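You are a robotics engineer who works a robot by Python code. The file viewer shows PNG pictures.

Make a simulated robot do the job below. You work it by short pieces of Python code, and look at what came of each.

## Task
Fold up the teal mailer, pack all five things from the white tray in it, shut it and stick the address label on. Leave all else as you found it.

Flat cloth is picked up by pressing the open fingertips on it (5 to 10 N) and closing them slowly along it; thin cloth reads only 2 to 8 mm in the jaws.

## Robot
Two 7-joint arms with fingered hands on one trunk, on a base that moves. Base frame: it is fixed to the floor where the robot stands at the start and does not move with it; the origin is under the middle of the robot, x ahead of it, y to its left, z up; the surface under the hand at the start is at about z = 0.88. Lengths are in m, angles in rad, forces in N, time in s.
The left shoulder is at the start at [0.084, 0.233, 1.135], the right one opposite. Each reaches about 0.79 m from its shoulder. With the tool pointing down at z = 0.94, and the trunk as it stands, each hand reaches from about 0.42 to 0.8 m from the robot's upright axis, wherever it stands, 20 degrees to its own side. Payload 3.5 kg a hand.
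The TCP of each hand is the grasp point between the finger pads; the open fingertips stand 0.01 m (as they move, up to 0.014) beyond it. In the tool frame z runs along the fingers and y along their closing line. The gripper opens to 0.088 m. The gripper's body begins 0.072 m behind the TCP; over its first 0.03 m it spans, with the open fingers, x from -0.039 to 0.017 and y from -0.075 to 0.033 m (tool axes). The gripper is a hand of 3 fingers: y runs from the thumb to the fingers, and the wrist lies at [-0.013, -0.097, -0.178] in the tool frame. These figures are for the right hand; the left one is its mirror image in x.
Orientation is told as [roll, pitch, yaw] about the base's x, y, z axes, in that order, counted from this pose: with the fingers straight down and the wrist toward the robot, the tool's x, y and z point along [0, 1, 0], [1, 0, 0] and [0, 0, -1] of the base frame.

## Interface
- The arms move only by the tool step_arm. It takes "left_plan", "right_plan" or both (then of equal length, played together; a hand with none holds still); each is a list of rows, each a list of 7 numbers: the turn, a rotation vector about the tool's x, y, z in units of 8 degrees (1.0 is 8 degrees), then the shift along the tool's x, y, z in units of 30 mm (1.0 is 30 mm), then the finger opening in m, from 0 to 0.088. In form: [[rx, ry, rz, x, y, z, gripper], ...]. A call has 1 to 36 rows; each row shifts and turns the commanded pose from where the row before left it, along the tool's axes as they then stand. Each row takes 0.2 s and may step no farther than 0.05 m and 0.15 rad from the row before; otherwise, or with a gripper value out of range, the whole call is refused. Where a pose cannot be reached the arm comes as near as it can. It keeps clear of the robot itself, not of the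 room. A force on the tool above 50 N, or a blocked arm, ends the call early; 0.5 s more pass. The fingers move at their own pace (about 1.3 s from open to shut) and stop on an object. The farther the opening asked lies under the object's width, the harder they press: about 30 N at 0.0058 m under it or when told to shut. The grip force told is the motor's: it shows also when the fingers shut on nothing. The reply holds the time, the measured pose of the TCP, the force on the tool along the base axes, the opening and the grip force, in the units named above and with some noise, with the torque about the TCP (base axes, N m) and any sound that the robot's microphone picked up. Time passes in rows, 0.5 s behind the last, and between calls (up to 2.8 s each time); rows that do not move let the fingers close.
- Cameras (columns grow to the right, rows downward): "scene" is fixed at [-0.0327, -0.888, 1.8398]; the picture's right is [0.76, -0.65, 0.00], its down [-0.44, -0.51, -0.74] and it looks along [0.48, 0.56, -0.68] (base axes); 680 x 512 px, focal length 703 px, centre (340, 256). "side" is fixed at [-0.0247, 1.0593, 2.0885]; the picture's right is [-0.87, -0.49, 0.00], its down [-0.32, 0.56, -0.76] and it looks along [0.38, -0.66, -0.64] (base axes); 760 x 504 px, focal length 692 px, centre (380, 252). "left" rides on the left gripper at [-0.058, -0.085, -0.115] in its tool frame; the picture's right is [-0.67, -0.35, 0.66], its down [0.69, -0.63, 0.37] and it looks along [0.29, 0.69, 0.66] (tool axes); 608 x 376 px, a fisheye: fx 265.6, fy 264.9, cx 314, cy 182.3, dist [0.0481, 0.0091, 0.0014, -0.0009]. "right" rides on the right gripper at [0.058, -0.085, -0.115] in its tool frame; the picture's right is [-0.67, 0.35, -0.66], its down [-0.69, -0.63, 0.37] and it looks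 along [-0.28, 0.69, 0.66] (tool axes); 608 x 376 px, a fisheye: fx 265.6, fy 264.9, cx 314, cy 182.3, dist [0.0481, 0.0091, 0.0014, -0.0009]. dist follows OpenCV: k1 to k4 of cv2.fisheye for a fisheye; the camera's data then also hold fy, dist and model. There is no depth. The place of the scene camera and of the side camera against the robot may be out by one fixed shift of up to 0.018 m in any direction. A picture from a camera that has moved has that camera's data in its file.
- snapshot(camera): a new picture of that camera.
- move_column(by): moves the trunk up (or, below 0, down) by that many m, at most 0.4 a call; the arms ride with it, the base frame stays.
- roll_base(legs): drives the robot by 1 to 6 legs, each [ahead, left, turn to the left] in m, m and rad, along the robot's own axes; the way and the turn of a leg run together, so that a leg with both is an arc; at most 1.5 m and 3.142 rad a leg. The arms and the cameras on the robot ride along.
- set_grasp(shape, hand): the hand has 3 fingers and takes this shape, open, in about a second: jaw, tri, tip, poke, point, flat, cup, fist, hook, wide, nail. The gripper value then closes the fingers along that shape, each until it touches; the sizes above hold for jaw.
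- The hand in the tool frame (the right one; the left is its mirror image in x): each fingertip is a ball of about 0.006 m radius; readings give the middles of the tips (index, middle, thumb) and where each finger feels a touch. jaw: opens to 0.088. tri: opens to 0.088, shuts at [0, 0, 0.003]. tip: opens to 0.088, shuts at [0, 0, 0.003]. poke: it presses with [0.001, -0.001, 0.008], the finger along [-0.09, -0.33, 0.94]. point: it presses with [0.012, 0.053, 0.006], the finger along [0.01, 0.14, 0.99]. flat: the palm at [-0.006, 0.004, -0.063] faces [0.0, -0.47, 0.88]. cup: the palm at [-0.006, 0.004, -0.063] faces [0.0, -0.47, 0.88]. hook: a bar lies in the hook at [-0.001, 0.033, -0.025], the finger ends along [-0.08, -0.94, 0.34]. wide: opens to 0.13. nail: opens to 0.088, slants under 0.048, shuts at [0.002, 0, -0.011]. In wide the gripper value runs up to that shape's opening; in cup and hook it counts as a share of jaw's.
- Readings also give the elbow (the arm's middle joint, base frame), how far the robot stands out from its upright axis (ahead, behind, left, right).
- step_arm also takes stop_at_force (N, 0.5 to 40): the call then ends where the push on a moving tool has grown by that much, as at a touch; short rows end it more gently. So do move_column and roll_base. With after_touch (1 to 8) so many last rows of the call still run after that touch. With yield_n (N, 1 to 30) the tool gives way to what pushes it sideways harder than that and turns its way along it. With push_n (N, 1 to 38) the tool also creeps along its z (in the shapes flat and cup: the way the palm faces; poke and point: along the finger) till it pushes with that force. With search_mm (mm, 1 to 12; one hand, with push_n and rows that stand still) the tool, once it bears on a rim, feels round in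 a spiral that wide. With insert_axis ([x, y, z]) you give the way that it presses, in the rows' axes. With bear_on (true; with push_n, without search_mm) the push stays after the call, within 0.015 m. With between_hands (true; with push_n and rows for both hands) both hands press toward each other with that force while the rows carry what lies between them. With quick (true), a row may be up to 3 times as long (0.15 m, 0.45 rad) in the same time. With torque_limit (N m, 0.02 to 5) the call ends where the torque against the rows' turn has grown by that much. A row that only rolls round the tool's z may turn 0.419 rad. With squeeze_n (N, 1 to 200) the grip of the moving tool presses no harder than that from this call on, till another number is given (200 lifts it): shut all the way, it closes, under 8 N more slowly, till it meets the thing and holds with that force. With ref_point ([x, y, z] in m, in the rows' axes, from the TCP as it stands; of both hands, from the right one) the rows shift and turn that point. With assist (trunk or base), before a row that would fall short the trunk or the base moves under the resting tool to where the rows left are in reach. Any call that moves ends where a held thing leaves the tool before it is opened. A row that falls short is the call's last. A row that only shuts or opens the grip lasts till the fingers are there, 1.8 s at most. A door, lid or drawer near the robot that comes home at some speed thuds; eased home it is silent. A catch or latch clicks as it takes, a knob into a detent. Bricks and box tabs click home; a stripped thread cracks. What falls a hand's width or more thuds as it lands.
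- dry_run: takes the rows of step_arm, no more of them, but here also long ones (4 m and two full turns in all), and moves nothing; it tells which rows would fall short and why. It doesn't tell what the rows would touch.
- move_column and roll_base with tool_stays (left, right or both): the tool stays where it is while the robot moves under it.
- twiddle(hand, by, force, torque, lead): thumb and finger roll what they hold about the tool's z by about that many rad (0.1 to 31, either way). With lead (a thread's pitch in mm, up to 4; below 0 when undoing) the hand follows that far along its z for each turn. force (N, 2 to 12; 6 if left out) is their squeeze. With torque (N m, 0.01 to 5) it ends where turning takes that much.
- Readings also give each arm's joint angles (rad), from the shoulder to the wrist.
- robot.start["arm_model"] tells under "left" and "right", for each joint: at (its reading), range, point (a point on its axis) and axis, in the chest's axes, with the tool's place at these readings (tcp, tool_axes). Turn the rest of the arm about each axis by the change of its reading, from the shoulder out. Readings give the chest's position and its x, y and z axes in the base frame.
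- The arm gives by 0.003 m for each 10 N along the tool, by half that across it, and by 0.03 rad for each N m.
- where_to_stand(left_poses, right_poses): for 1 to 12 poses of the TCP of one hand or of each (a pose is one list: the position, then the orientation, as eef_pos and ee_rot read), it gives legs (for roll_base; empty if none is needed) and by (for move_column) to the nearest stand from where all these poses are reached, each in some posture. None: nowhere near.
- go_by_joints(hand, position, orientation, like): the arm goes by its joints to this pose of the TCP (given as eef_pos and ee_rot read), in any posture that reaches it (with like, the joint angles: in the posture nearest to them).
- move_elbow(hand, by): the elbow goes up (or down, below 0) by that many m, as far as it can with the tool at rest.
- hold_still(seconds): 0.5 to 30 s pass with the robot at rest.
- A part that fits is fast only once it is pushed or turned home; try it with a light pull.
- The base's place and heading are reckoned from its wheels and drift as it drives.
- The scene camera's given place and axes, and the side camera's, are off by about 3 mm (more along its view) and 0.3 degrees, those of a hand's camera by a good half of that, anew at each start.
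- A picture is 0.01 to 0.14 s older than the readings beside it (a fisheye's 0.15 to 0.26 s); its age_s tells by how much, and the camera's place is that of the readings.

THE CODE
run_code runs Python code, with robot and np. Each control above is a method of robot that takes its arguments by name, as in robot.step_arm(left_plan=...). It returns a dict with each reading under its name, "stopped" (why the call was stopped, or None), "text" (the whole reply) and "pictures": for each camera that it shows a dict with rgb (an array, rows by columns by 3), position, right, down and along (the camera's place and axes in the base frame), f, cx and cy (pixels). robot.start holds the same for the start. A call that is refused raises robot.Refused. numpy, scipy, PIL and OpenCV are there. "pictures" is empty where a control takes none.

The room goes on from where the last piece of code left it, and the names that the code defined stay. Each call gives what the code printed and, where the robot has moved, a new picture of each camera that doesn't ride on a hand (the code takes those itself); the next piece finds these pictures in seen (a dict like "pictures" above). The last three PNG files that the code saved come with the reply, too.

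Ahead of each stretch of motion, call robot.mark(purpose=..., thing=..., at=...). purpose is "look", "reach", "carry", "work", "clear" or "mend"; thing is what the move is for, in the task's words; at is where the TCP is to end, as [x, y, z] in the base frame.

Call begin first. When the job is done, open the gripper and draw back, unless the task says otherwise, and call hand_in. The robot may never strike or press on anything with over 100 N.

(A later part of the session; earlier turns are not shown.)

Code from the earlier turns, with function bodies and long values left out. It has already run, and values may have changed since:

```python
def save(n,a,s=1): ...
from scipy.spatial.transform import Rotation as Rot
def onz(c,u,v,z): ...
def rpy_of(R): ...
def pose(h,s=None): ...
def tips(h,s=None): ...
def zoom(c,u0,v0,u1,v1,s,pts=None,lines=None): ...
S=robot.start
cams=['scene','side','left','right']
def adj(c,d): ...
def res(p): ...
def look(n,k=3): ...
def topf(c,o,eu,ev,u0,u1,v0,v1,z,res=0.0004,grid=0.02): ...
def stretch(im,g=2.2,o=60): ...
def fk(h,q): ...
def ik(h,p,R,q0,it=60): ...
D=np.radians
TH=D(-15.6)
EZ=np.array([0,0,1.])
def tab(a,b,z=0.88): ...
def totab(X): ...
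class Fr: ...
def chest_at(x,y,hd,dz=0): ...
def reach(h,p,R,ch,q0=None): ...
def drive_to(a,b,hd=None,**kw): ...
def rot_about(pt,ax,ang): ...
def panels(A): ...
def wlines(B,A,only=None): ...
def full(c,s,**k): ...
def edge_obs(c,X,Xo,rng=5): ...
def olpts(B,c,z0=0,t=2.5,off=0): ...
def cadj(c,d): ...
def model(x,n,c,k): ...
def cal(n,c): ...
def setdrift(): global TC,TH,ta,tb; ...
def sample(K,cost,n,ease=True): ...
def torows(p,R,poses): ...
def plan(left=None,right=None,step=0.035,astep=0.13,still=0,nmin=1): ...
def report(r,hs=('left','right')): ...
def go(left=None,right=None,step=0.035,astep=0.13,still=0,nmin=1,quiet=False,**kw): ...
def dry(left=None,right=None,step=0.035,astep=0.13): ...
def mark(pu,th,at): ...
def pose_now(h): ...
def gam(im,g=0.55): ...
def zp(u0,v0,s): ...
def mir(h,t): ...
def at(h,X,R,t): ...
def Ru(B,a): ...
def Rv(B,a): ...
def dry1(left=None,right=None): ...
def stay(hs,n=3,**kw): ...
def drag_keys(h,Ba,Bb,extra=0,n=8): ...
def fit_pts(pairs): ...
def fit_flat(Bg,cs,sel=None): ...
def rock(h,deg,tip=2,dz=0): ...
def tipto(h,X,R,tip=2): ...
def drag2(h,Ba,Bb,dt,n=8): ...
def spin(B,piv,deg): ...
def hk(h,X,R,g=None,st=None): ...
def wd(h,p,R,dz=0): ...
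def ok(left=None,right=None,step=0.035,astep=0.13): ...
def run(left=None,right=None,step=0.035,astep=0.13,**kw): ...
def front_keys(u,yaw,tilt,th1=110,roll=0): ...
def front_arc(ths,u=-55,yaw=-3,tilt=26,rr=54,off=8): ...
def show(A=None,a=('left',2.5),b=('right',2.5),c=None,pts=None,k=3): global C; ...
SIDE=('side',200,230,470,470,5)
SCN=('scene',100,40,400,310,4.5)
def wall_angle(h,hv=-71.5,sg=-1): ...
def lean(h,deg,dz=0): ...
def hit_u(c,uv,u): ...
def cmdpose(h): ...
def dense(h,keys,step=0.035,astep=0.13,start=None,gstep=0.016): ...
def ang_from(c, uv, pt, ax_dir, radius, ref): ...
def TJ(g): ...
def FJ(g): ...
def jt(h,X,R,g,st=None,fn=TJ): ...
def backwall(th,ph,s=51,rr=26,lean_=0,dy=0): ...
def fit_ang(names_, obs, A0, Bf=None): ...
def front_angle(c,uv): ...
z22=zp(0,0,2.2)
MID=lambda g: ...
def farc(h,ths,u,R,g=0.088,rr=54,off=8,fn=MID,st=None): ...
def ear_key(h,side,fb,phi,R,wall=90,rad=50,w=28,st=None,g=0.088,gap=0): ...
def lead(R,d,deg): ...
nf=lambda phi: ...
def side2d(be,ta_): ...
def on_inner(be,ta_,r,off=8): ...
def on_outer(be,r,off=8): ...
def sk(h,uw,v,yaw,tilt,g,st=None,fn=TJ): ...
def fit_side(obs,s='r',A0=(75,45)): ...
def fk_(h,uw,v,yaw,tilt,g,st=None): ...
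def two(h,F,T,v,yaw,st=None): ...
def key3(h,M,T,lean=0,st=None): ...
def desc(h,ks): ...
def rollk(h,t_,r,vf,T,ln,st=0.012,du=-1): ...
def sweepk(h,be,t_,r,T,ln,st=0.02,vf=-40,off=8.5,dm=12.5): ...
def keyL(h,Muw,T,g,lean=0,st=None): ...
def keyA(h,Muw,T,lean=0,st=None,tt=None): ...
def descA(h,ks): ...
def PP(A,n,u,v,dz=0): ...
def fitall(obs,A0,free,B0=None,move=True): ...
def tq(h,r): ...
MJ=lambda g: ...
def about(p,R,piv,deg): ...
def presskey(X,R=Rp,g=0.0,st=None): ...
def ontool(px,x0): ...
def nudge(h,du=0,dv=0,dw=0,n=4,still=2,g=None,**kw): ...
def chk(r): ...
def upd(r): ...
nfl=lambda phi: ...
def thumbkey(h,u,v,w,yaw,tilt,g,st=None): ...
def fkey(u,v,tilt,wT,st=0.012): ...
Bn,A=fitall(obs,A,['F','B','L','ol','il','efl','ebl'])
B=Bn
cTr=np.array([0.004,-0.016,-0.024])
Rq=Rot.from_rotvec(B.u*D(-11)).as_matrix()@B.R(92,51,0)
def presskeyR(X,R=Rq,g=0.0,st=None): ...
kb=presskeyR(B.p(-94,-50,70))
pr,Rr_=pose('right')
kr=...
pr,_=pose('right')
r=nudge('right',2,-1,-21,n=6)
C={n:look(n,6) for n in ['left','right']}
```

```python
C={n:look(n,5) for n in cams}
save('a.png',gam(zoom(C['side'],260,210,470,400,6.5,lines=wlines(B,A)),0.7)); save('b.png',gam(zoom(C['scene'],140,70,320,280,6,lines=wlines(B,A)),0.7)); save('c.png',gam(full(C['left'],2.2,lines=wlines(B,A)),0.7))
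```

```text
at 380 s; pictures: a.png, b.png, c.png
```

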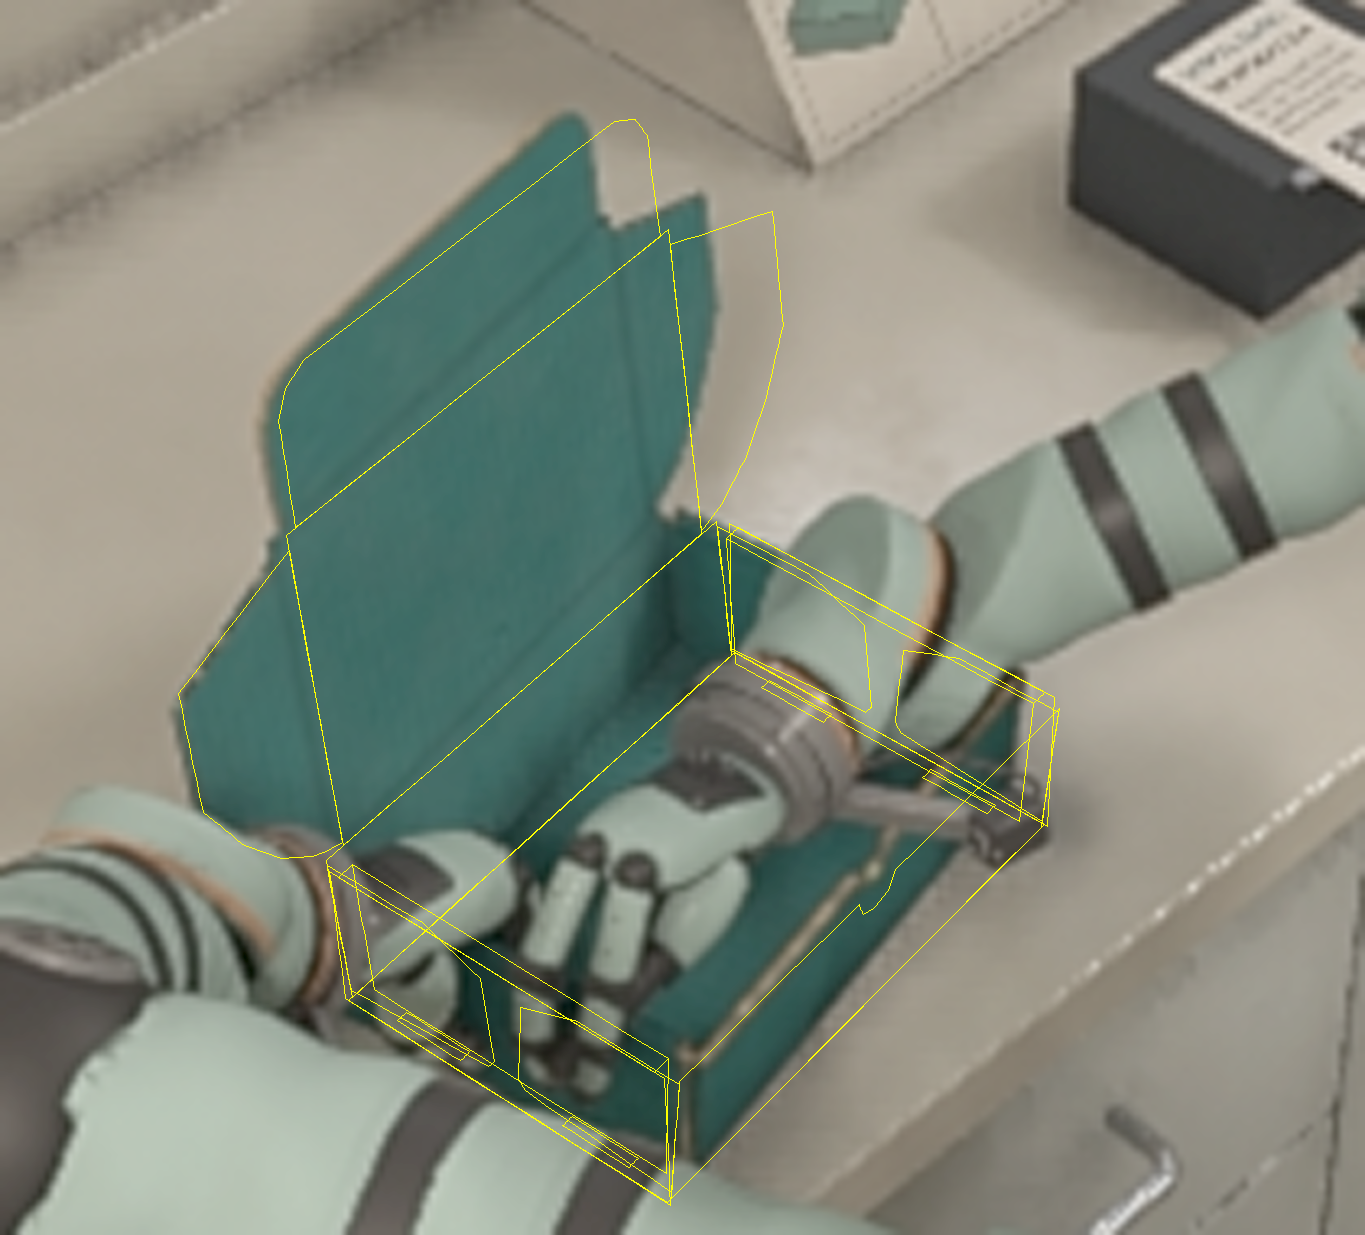

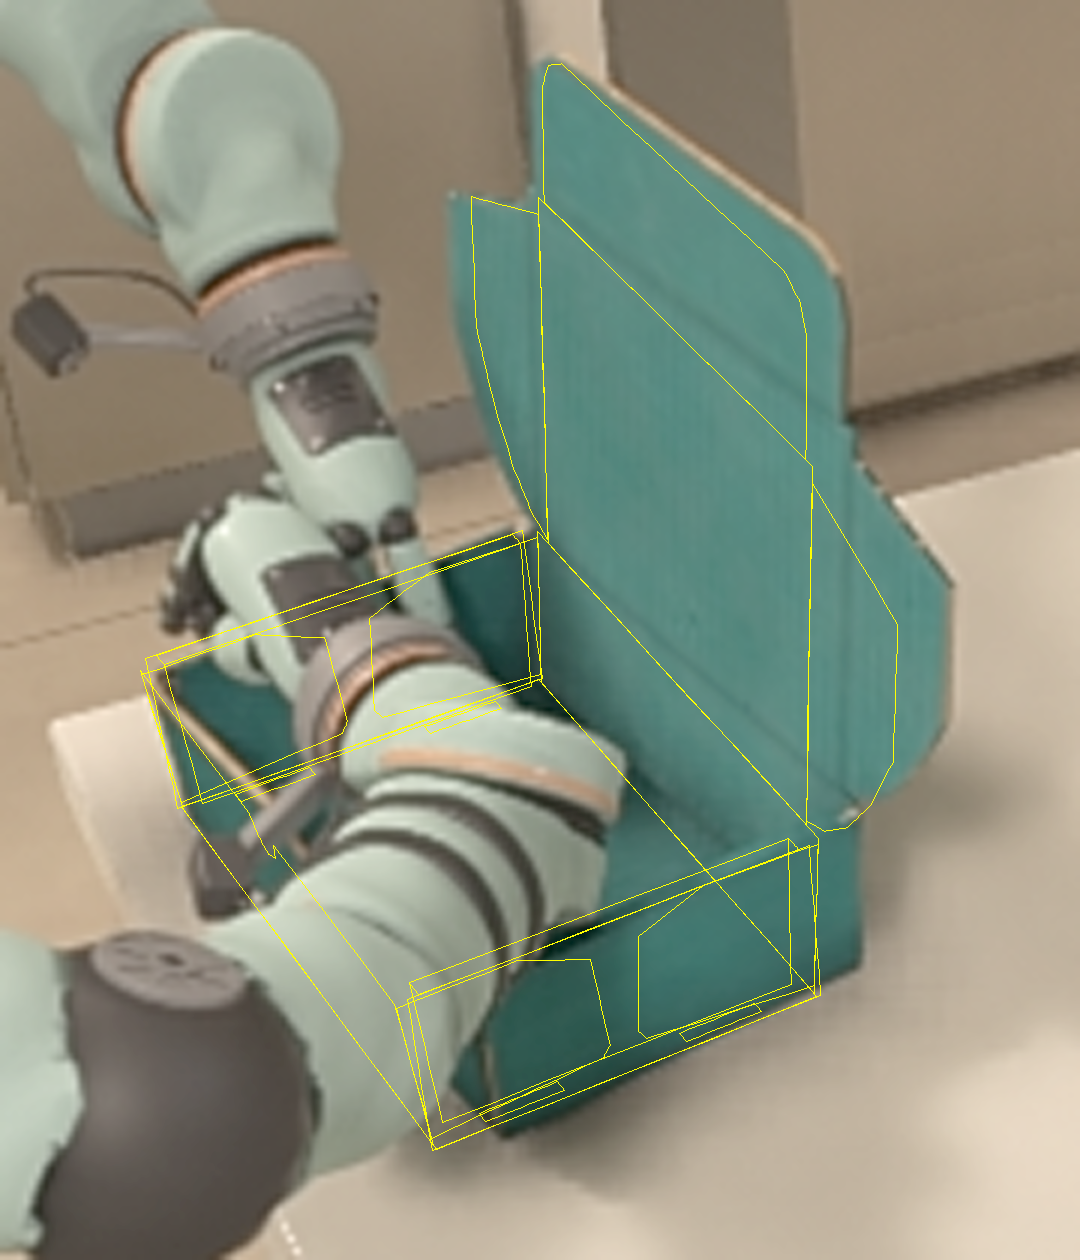

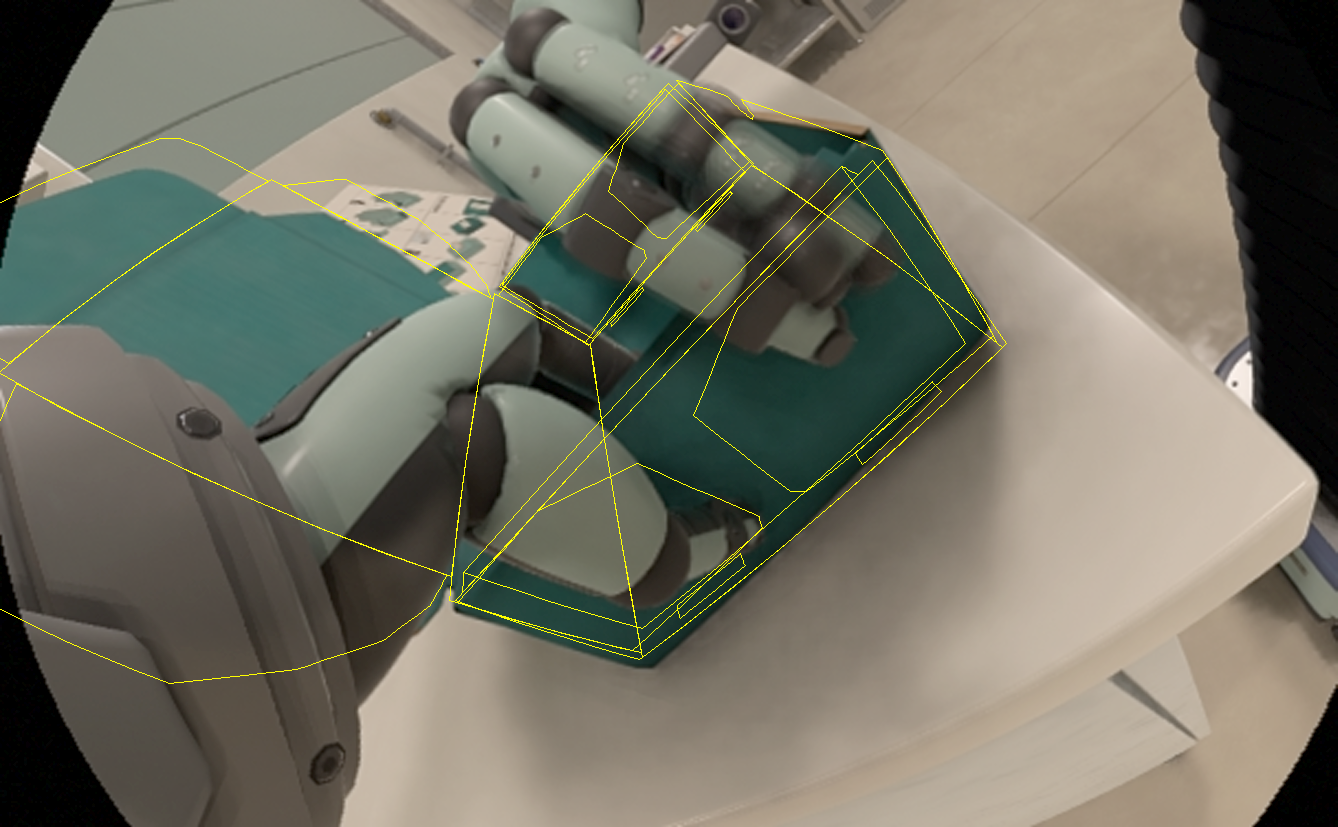

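```python
za=zp(260,210,6.5); zb=zp(140,70,6)
obs=[(C['side'],za(703,193),('flr',153,250,-1.5)),(C['side'],za(176,712),('fll',-153,250,-1.5)),(C['side'],za(693,1062),('F',-106,-136,-1.5)),(C['side'],za(1022,668),('F',106,-136,-1.5)),(C['side'],za(668,520),('B',106,137.5,-1.5)),
(C['scene'],zb(505,1137),('floor',109,-73,-3)),(C['scene'],zb(862,966),('floor',109,73,-3)),(C['scene'],zb(953,585),('flr',153,250,-1.5)),(C['scene'],zb(450,192),('fll',-153,250,-1.5)),
(C['left'],z22(868,131),('F',-106,-136,-1.5)),(C['left'],z22(990,330),('floor',-109,-73,-3)),(C['left'],z22(648,667),('floor',-109,73,-3)),(C['left'],z22(458,611),('ol',-174,73,-1.5))]
Bn,A=fitall(obs,A,['F','B','L']); Bo=B; B=Bn; print(totab(B.o),np.degrees(B.hd-TH)); report(S)
print('elbow',B.inv(np.array(S['right_elbow'])),'wrist',B.inv(pose('right')[0]+pose('right')[1]@np.array([-0.013,-0.097,-0.178])))
zl=zp(300,30,8); print('strip corner',B.inv(onz(C['left'],*zl(603,296),0.9505)),'outer',B.inv(onz(C['left'],*zl(718,280),0.948)))
pr,Rr_=pose('right'); print('touch',B.inv(pr+Rr_@np.array([-0.0014,-0.0146,-0.0223])))
```

```text
shift [2.8 9.5 5.7] {'F': np.float64(84.7), 'B': np.float64(88.3), 'L': np.float64(-5.2)} res [[0.4, 0.1], [0.4, -0.3], [2.2, 0.3], [1.8, 0.3], [0.5, -1.7], [-0.3, 2.5], [0.6, 1.5], [0.6, 0.7], [0.3, 0.5], [-1.0, 0.1], [0.4, 0.0], [1.7, 2.1], [-0.5, 0.8]]
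[0.1719 0.1266 0.88  ] 12.916842920287595
left tcp [-108.4   12.6   26.8] yaw -95.5 tilt 11.0 roll 0.1 F [ 3.2  0.4 -0.1] g 0.0113 30.7 tips [[-100.4, 6.5, 26.3], [-99.8, 18.8, 29.2], [-116.3, 11.0, 24.8]]
right tcp [-131.3  -45.8   66.5] yaw 73.8 tilt 50.0 roll 16.4 F [ 0.7 -3.3 12.3] g 0.0 29.7 tips [[-134.6, -48.7, 66.4], [-134.6, -35.8, 63.4], [-134.9, -42.6, 71.5]]
  | left_mean force: [0.42, -4.25, 0.03]
  | left_touch: [[-0.0051, 0.0064, 0.0018], [0.0068, 0.0043, -0.0008], [-0.001, -0.0043, 0.0012]]
  | right_mean force: [-0.16, -2.05, 13.05]
  | right_touch: [-, -, [-0.0014, -0.0146, -0.0223]]
  | right joints allow a turn about the tool's z of: [3.491, -6.283]
  | the right wrist leant on something, up to 22 N
elbow [ 246.0891 -242.793   208.4   ] wrist [ 68.948  -38.3918  99.691 ]
strip corner [-103.5954  -70.484    70.5   ] outer [-108.3058  -74.9496   68.    ]
touch [-104.7277  -45.5264   68.8258]
at 380 s; pictures: none, as the robot has not moved
```

```python
import inspect
print(SIDE,SCN)
report(S)
print(S['text'])
show(None,a=('left',2.0),b=('right',2.0),c=SIDE)
```

```text
('side', 200, 230, 470, 470, 5) ('scene', 100, 40, 400, 310, 4.5)
left tcp [-108.4   12.6   26.8] yaw -95.5 tilt 11.0 roll 0.1 F [ 3.2  0.4 -0.1] g 0.0113 30.7 tips [[-100.4, 6.5, 26.3], [-99.8, 18.8, 29.2], [-116.3, 11.0, 24.8]]
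right tcp [-131.3  -45.8   66.5] yaw 73.8 tilt 50.0 roll 16.4 F [ 0.7 -3.3 12.3] g 0.0 29.7 tips [[-134.6, -48.7, 66.4], [-134.6, -35.8, 63.4], [-134.9, -42.6, 71.5]]
  | left_mean force: [0.42, -4.25, 0.03]
  | left_touch: [[-0.0051, 0.0064, 0.0018], [0.0068, 0.0043, -0.0008], [-0.001, -0.0043, 0.0012]]
  | right_mean force: [-0.16, -2.05, 13.05]
  | right_touch: [-, -, [-0.0014, -0.0146, -0.0223]]
  | right joints allow a turn about the tool's z of: [3.491, -6.283]
  | the right wrist leant on something, up to 22 N
time_s: 373.0
left_eef_pos: [0.5639, 0.2465, 0.9068]
left_ee_rot: [0.002, -0.192, -1.725]
left_ft_force: [0.2, -3.2, -0.1]
left_mean force: [0.42, -4.25, 0.03]
left_torque: [0.1, -0.03, -0.03]
left_grip_width: 0.0113
left_gripper_force: 30.7
left_shape: jaw
left_fingertips: [[-0.0053, 0.0083, 0.0021], [0.007, 0.0083, -0.0008], [-0.0023, -0.008, 0.0005]]
left_touch: [[-0.0051, 0.0064, 0.0018], [0.0068, 0.0043, -0.0008], [-0.001, -0.0043, 0.0012]]
left_joint angles: [1.684, 0.89, -2.065, 1.557, -0.117, 0.504, 1.281]
left_elbow: [0.4748, 0.5609, 1.2465]
right_eef_pos: [0.507, 0.2728, 0.9465]
right_ee_rot: [0.287, -0.872, 1.23]
right_ft_force: [-3.3, -0.5, 12.3]
right_mean force: [-0.16, -2.05, 13.05]
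right_torque: [-0.31, 0.03, -0.08]
right_grip_width: 0.0
right_gripper_force: 29.7
right_shape: jaw
right_fingertips: [[0.003, 0.0014, 0.0028], [-0.0102, 0.0015, 0.0038], [-0.002, 0.0066, -0.0005]]
right_touch: [-, -, [-0.0014, -0.0146, -0.0223]]
right_joint angles: [1.19, 0.531, -1.424, 1.293, -0.168, 0.873, 1.026]
right_elbow: [0.2882, -0.0924, 1.0884]
right joints allow a turn about the tool's z of: [3.491, -6.283]
the right wrist leant on something, up to 22 N
trunk travel left (down, up): [-0.271, 0.183]
robot x, y, heading: [0.0613, 0.2955, -0.282]
stands out: [0.546, 0.232, 0.449, 0.375]
chest position: [0.0592, 0.2954, 1.1953]
chest axes: [[0.9574, -0.2739, -0.091], [0.2749, 0.9615, -0.0021], [0.0881, -0.0231, 0.9958]]
at 384 s; pictures: a.png, b.png, c.png
```

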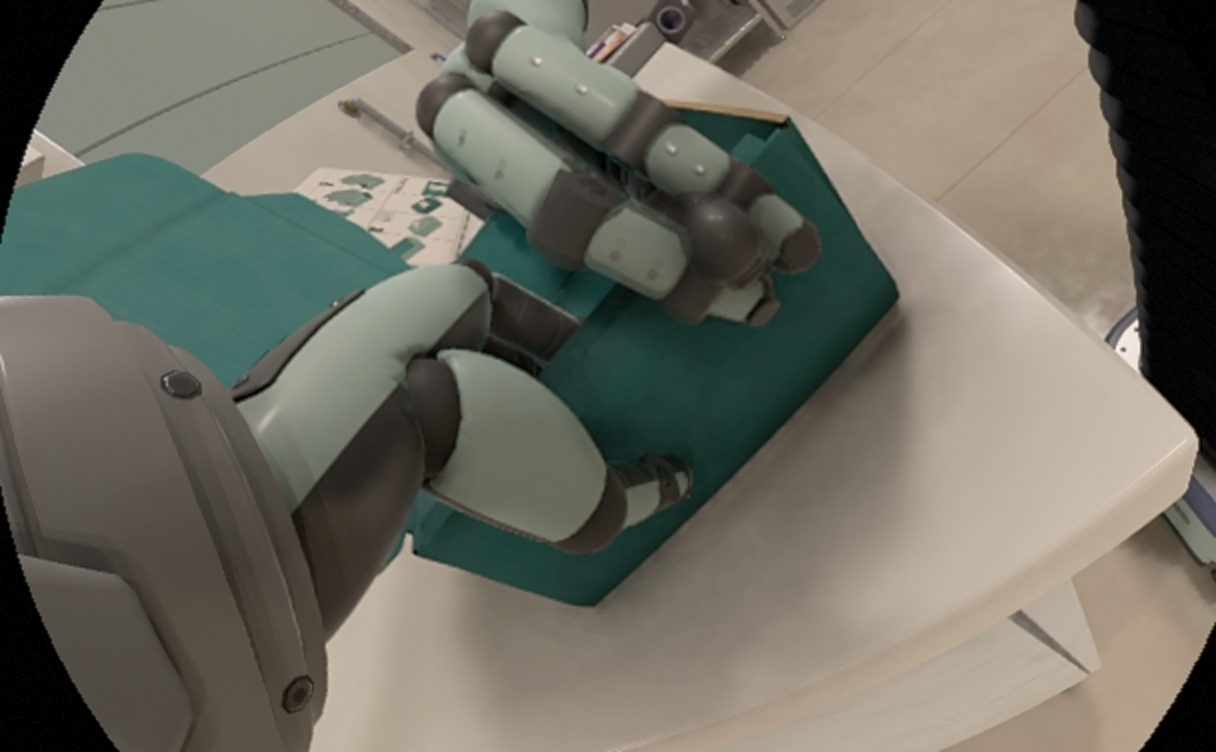

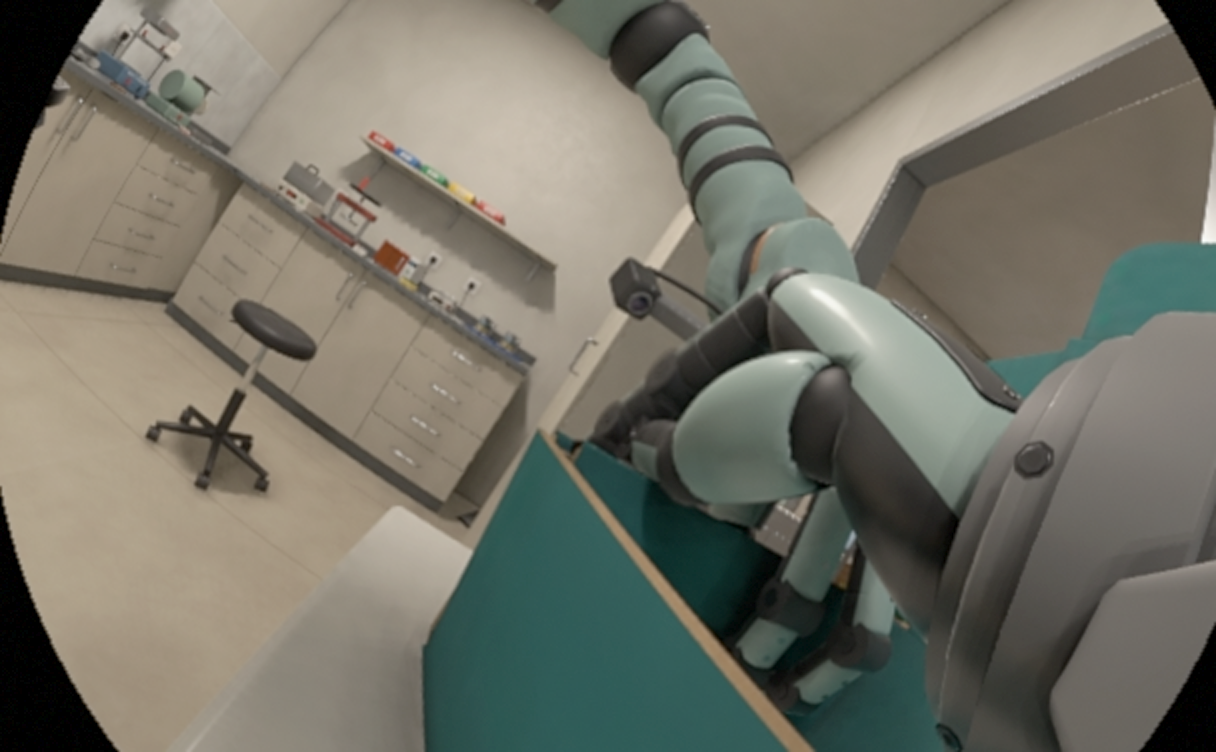

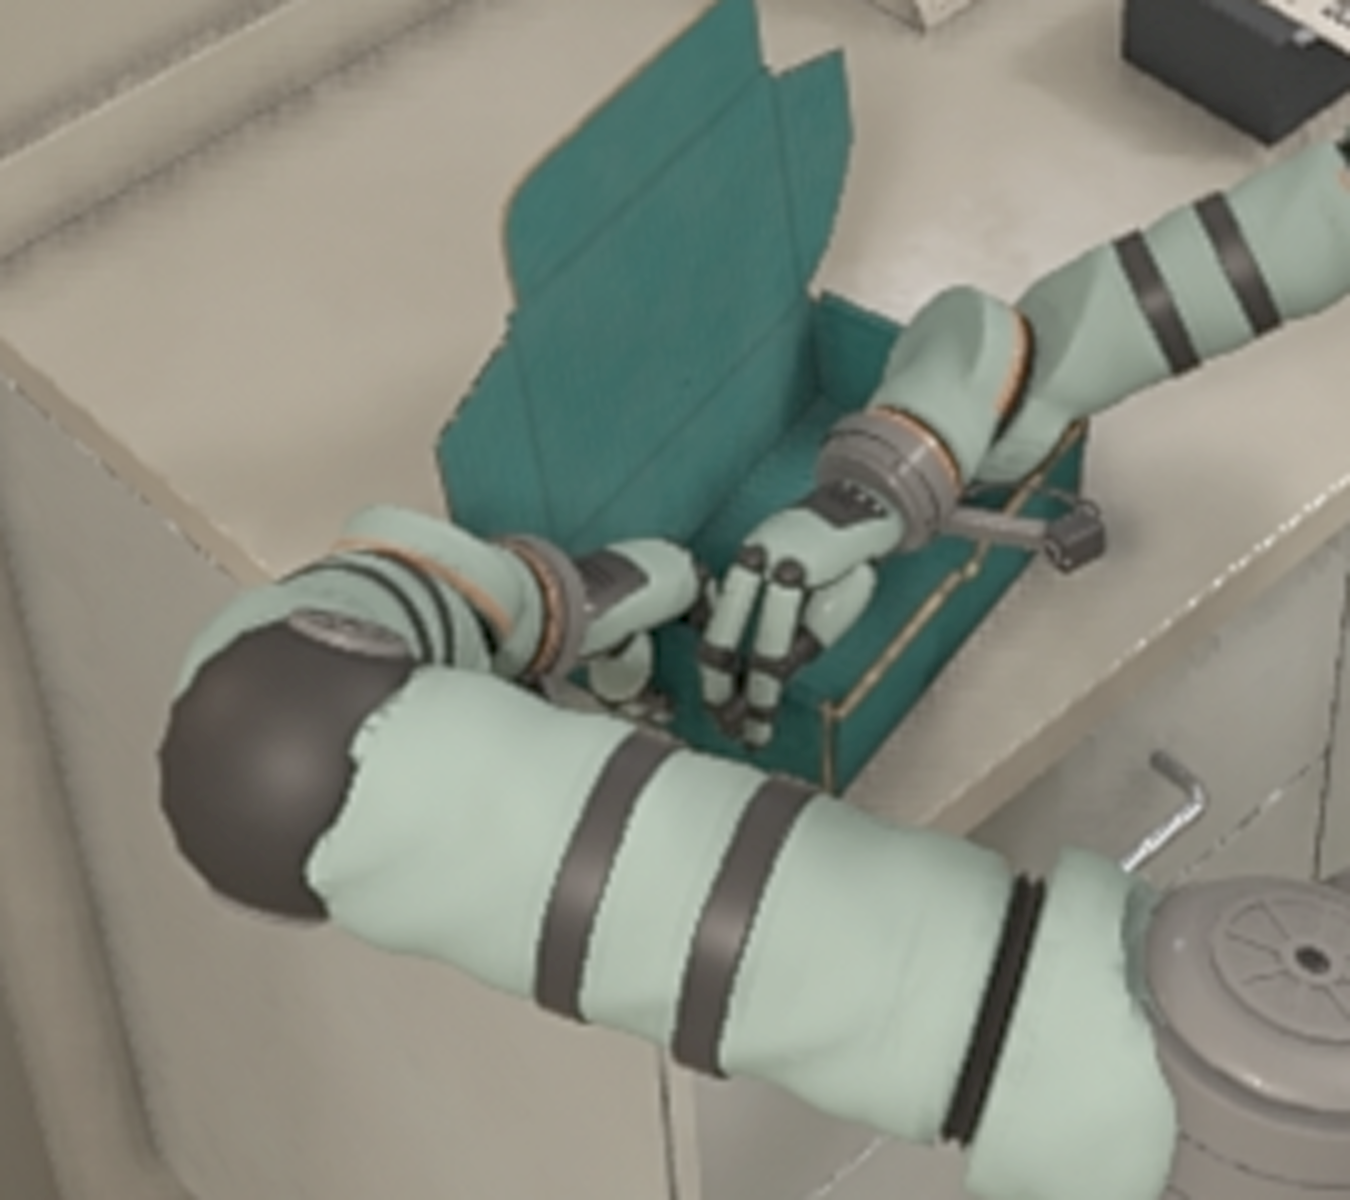

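```python
import linecache
p,R=cmdpose('right'); piv=B.p(-104.7,-45.5,68.8)
Rr=Rot.from_rotvec(-B.v*D(8)).as_matrix()
k=(piv+Rr@(p-piv)+B.u*0.005+EZ*0.001,Rr@R,0.0,0.004)
mark('work','teal mailer: press the left wall top down',k[0])
print(B.inv(k[0]),B.inv(k[0]+k[1]@np.array([-0.013,-0.097,-0.178])),ok(right=[k]))
```

```text
[-126.7705  -45.8824   60.7933] [ 66.9252 -38.4837 121.5326] True
at 384 s; pictures: scene, side
```

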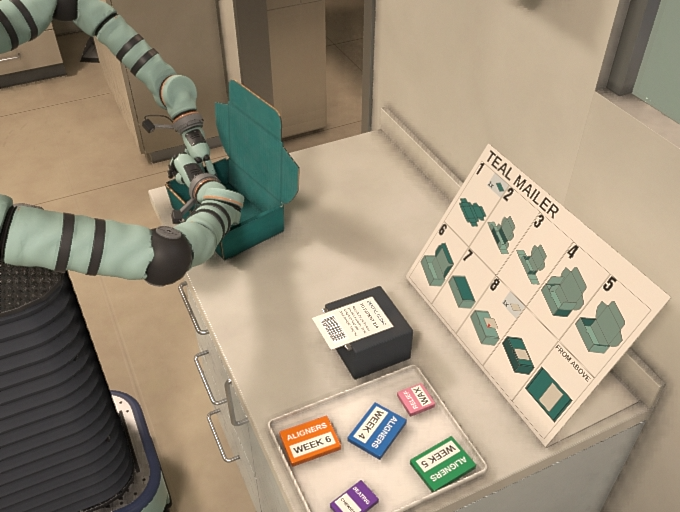

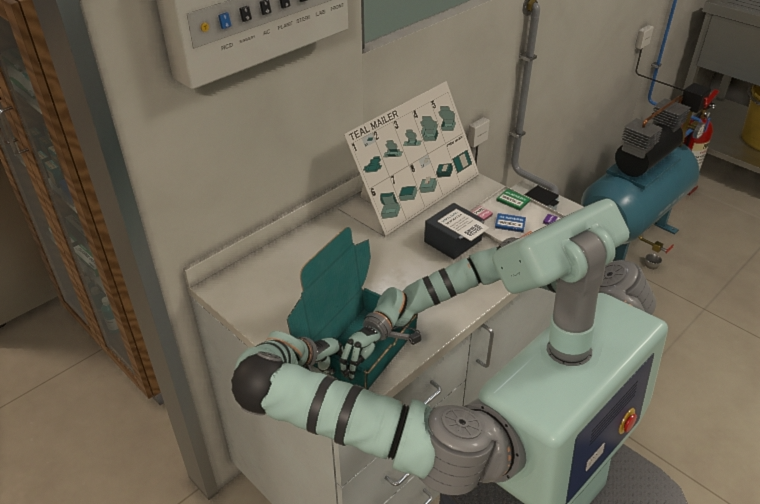

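```python
r=go(right=[k],astep=0.05,still=2); report(r,['left']); print(tq('left',r),tq('right',r)); print(S['right_touch'],S['right_fingertips'])
pr,Rr_=pose('right')
t=S['right_touch']; print(t)
C={n:look(n,6) for n in ['left','right']}
save('a.png',gam(zoom(C['left'],260,30,460,200,6),0.6)); save('b.png',gam(zoom(C['right'],220,170,420,370,6),0.6))
```

```text
right tcp [-125.3  -44.8   60.7] yaw 75.7 tilt 42.7 roll 13.8 F [-4.7  0.6  5.9] g 0.0 30.5 tips [[-129.0, -50.6, 60.0], [-120.3, -37.3, 56.5], [-131.9, -41.2, 72.6]]
  | left_mean force: [-1.19, -3.89, 0.03]
  | left_touch: [[-0.0075, 0.0059, 0.0023], [0.0077, 0.0054, -0.0014], [-0.001, -0.0046, 0.0017]]
  | right_mean force: [0.86, 4.86, 5.96]
  | right_touch: [-, -, [0.0011, -0.0058, -0.022]]
  | right joints allow a turn about the tool's z of: [3.316, -6.283]
  | the right wrist leant on something, up to 26 N
left tcp [-106.9   13.3   26.5] yaw -95.3 tilt 10.9 roll 0.0 F [ 4.  -0.6  0. ] g 0.0112 29.4 tips [[-98.3, 6.9, 25.3], [-98.8, 20.0, 29.1], [-113.9, 11.6, 24.2]]
  | left_mean force: [-1.19, -3.89, 0.03]
  | left_touch: [[-0.0075, 0.0059, 0.0023], [0.0077, 0.0054, -0.0014], [-0.001, -0.0046, 0.0017]]
  | right_mean force: [0.86, 4.86, 5.96]
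  | right_touch: [-, -, [0.0011, -0.0058, -0.022]]
  | right joints allow a turn about the tool's z of: [3.316, -6.283]
  | the right wrist leant on something, up to 26 N
(array([ 4., -1.,  0.]), array([-0.05,  0.07,  0.07])) (array([-4.9,  0.6,  6. ]), array([ 0.  , -0.22,  0.03]))
[None, None, [0.0011, -0.0058, -0.022]] [[0.0058, 0.0011, 0.0035], [-0.0085, -0.005, -0.001], [-0.0009, 0.0135, -0.0041]]
[None, None, [0.0011, -0.0058, -0.022]]
at 389 s; pictures: scene, side, a.png, b.png
```

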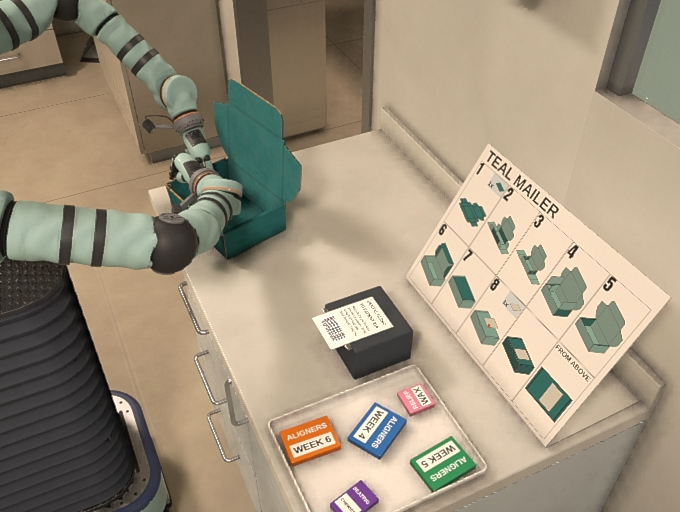

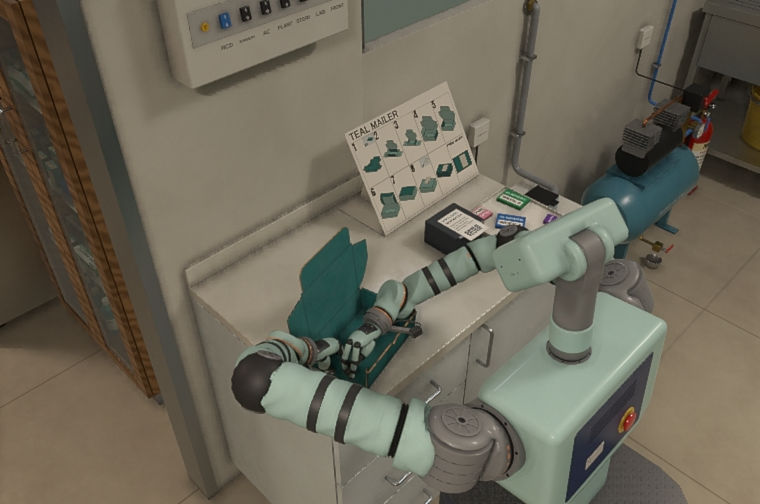

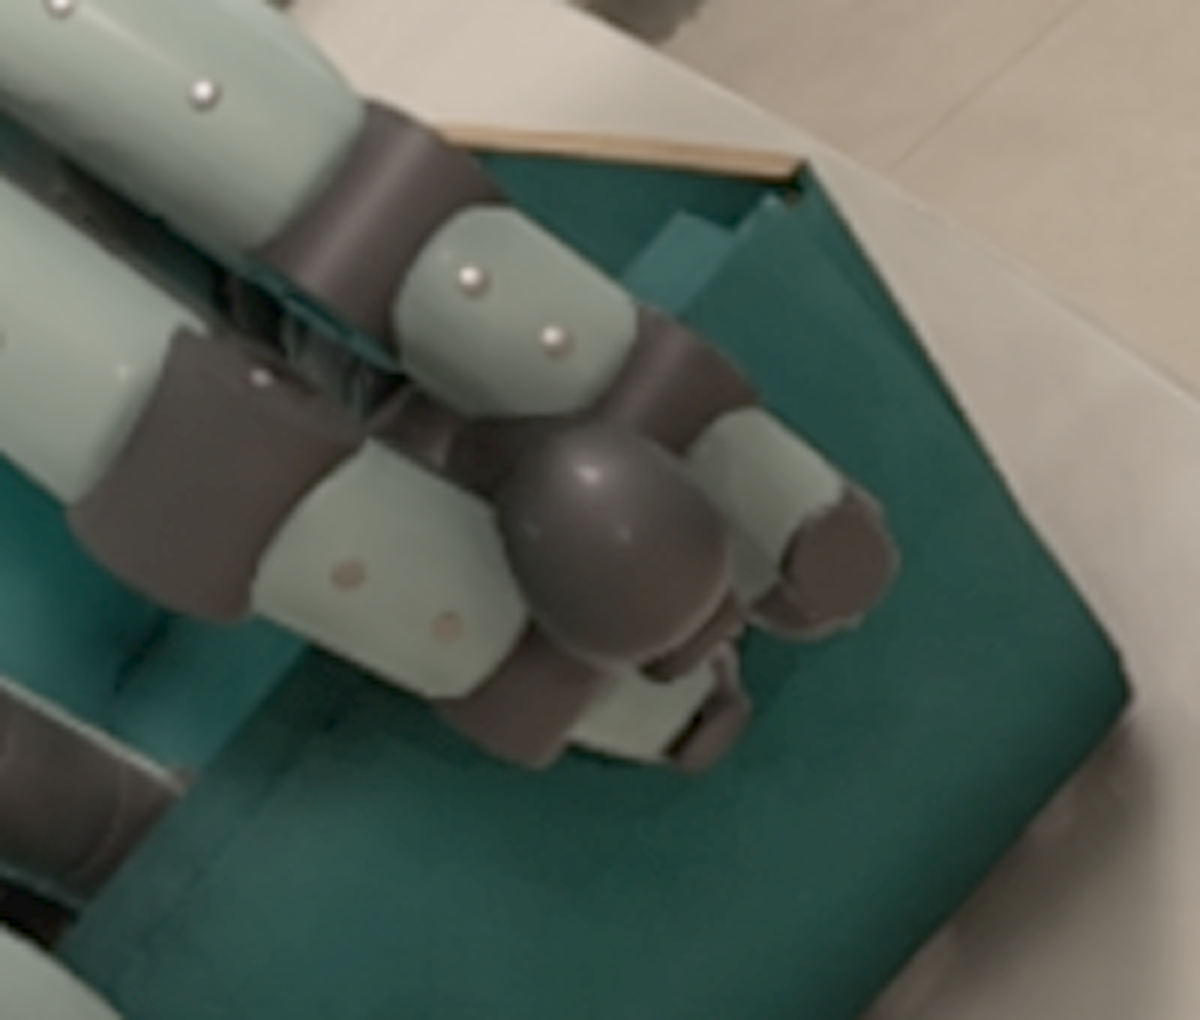

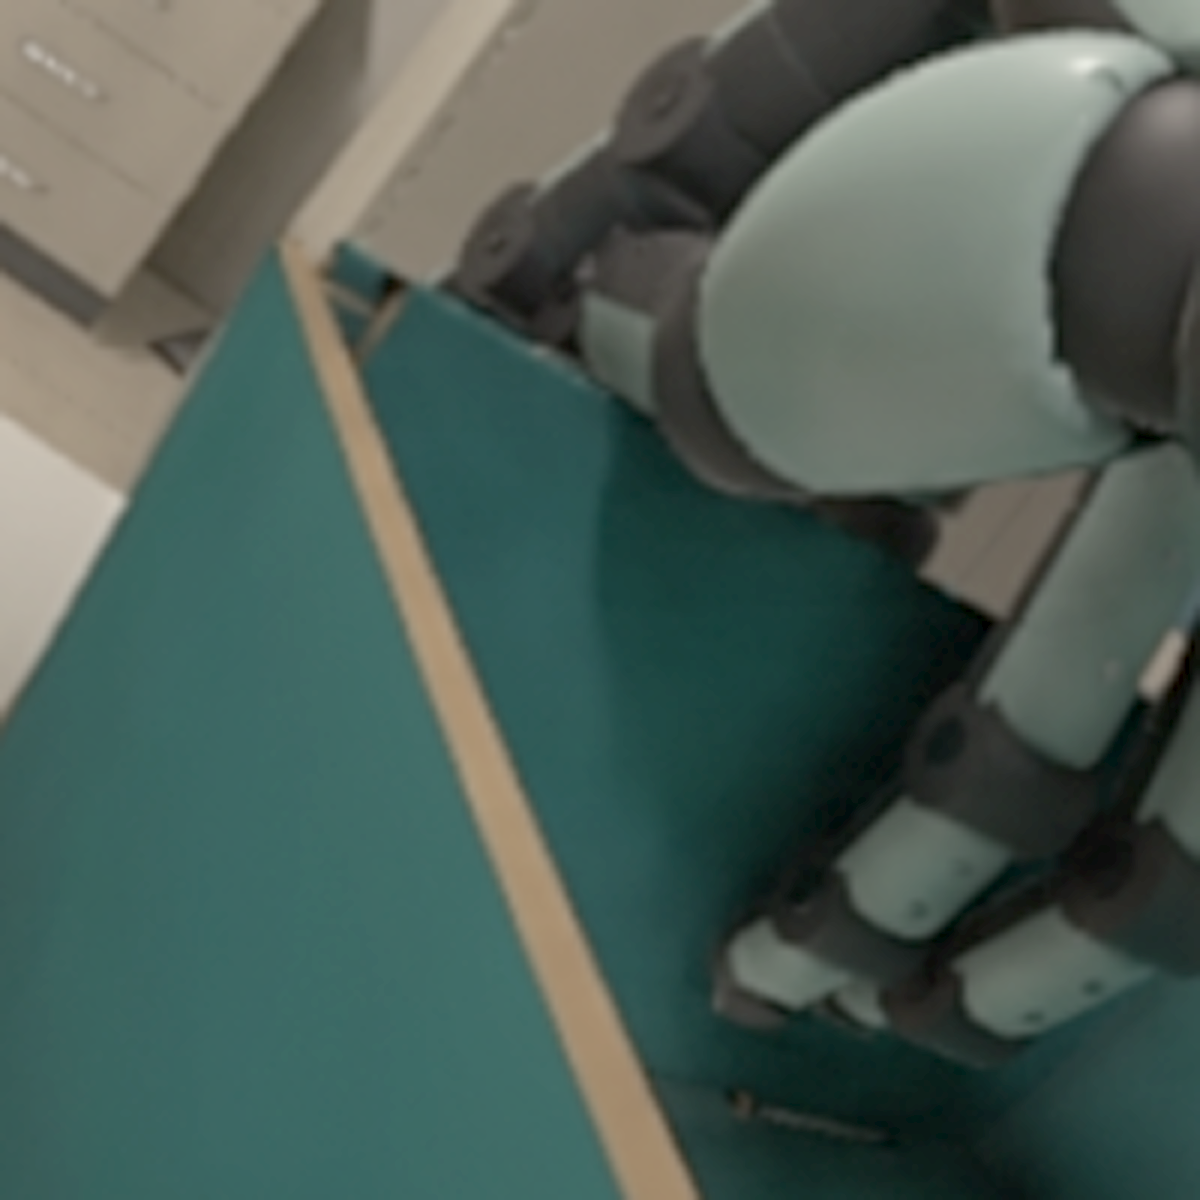

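```python
pr,Rr_=pose('right'); print('touch',B.inv(pr+Rr_@np.array(S['right_touch'][2])))
mark('work','teal mailer: press the left wall top down',pr-0.008*EZ)
r=nudge('right',3,0,-9,n=4,still=2); print(S['right_touch'],S['right_fingertips'])
pr,Rr_=pose('right'); print('touch',[B.inv(pr+Rr_@np.array(t)).round(1) for t in S['right_touch'] if t])
C={n:look(n,6) for n in ['left','right']}
save('a.png',gam(zoom(C['left'],260,30,460,200,6),0.6)); save('b.png',gam(zoom(C['right'],220,170,420,370,6),0.6))
```

```text
touch [-105.892   -45.4873   72.6684]
left tcp [-107.    12.9   26.2] yaw -95.2 tilt 10.9 roll 0.0 F [ 5.8 -0.4  0. ] g 0.0113 30.2 tips [[-98.9, 6.9, 25.5], [-98.9, 19.6, 28.8], [-114.0, 11.2, 23.9]]
right tcp [-123.3  -45.9   56.1] yaw 76.0 tilt 42.2 roll 13.5 F [-9.1  1.5 22.5] g 0.0 30.3 tips [[-127.5, -51.6, 56.9], [-119.0, -37.8, 52.1], [-130.9, -42.6, 71.7]]
  | left_mean force: [-0.76, -6.13, -0.17]
  | left_touch: [[-0.0055, 0.0065, 0.0022], [0.0076, 0.0049, -0.0004], [-0.0008, -0.0037, 0.0025]]
  | right_mean force: [3.48, 10.07, 23.69]
  | right_touch: [-, -, [0.0009, -0.0033, -0.0215]]
  | right joints allow a turn about the tool's z of: [3.316, -4.712]
(array([ 6.2, -0.4, -0.2]), array([0.  , 0.1 , 0.05])) (array([-10.3,   2.9,  23.7]), array([ 0.02, -0.58,  0.03]))
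[None, None, [0.0009, -0.0033, -0.0215]] [[0.0061, 0.0025, 0.0027], [-0.009, -0.0043, -0.0006], [0.0001, 0.0165, -0.0062]]
touch [array([-106.2,  -45.9,   69.5])]
at 393 s; pictures: scene, side, a.png, b.png
```

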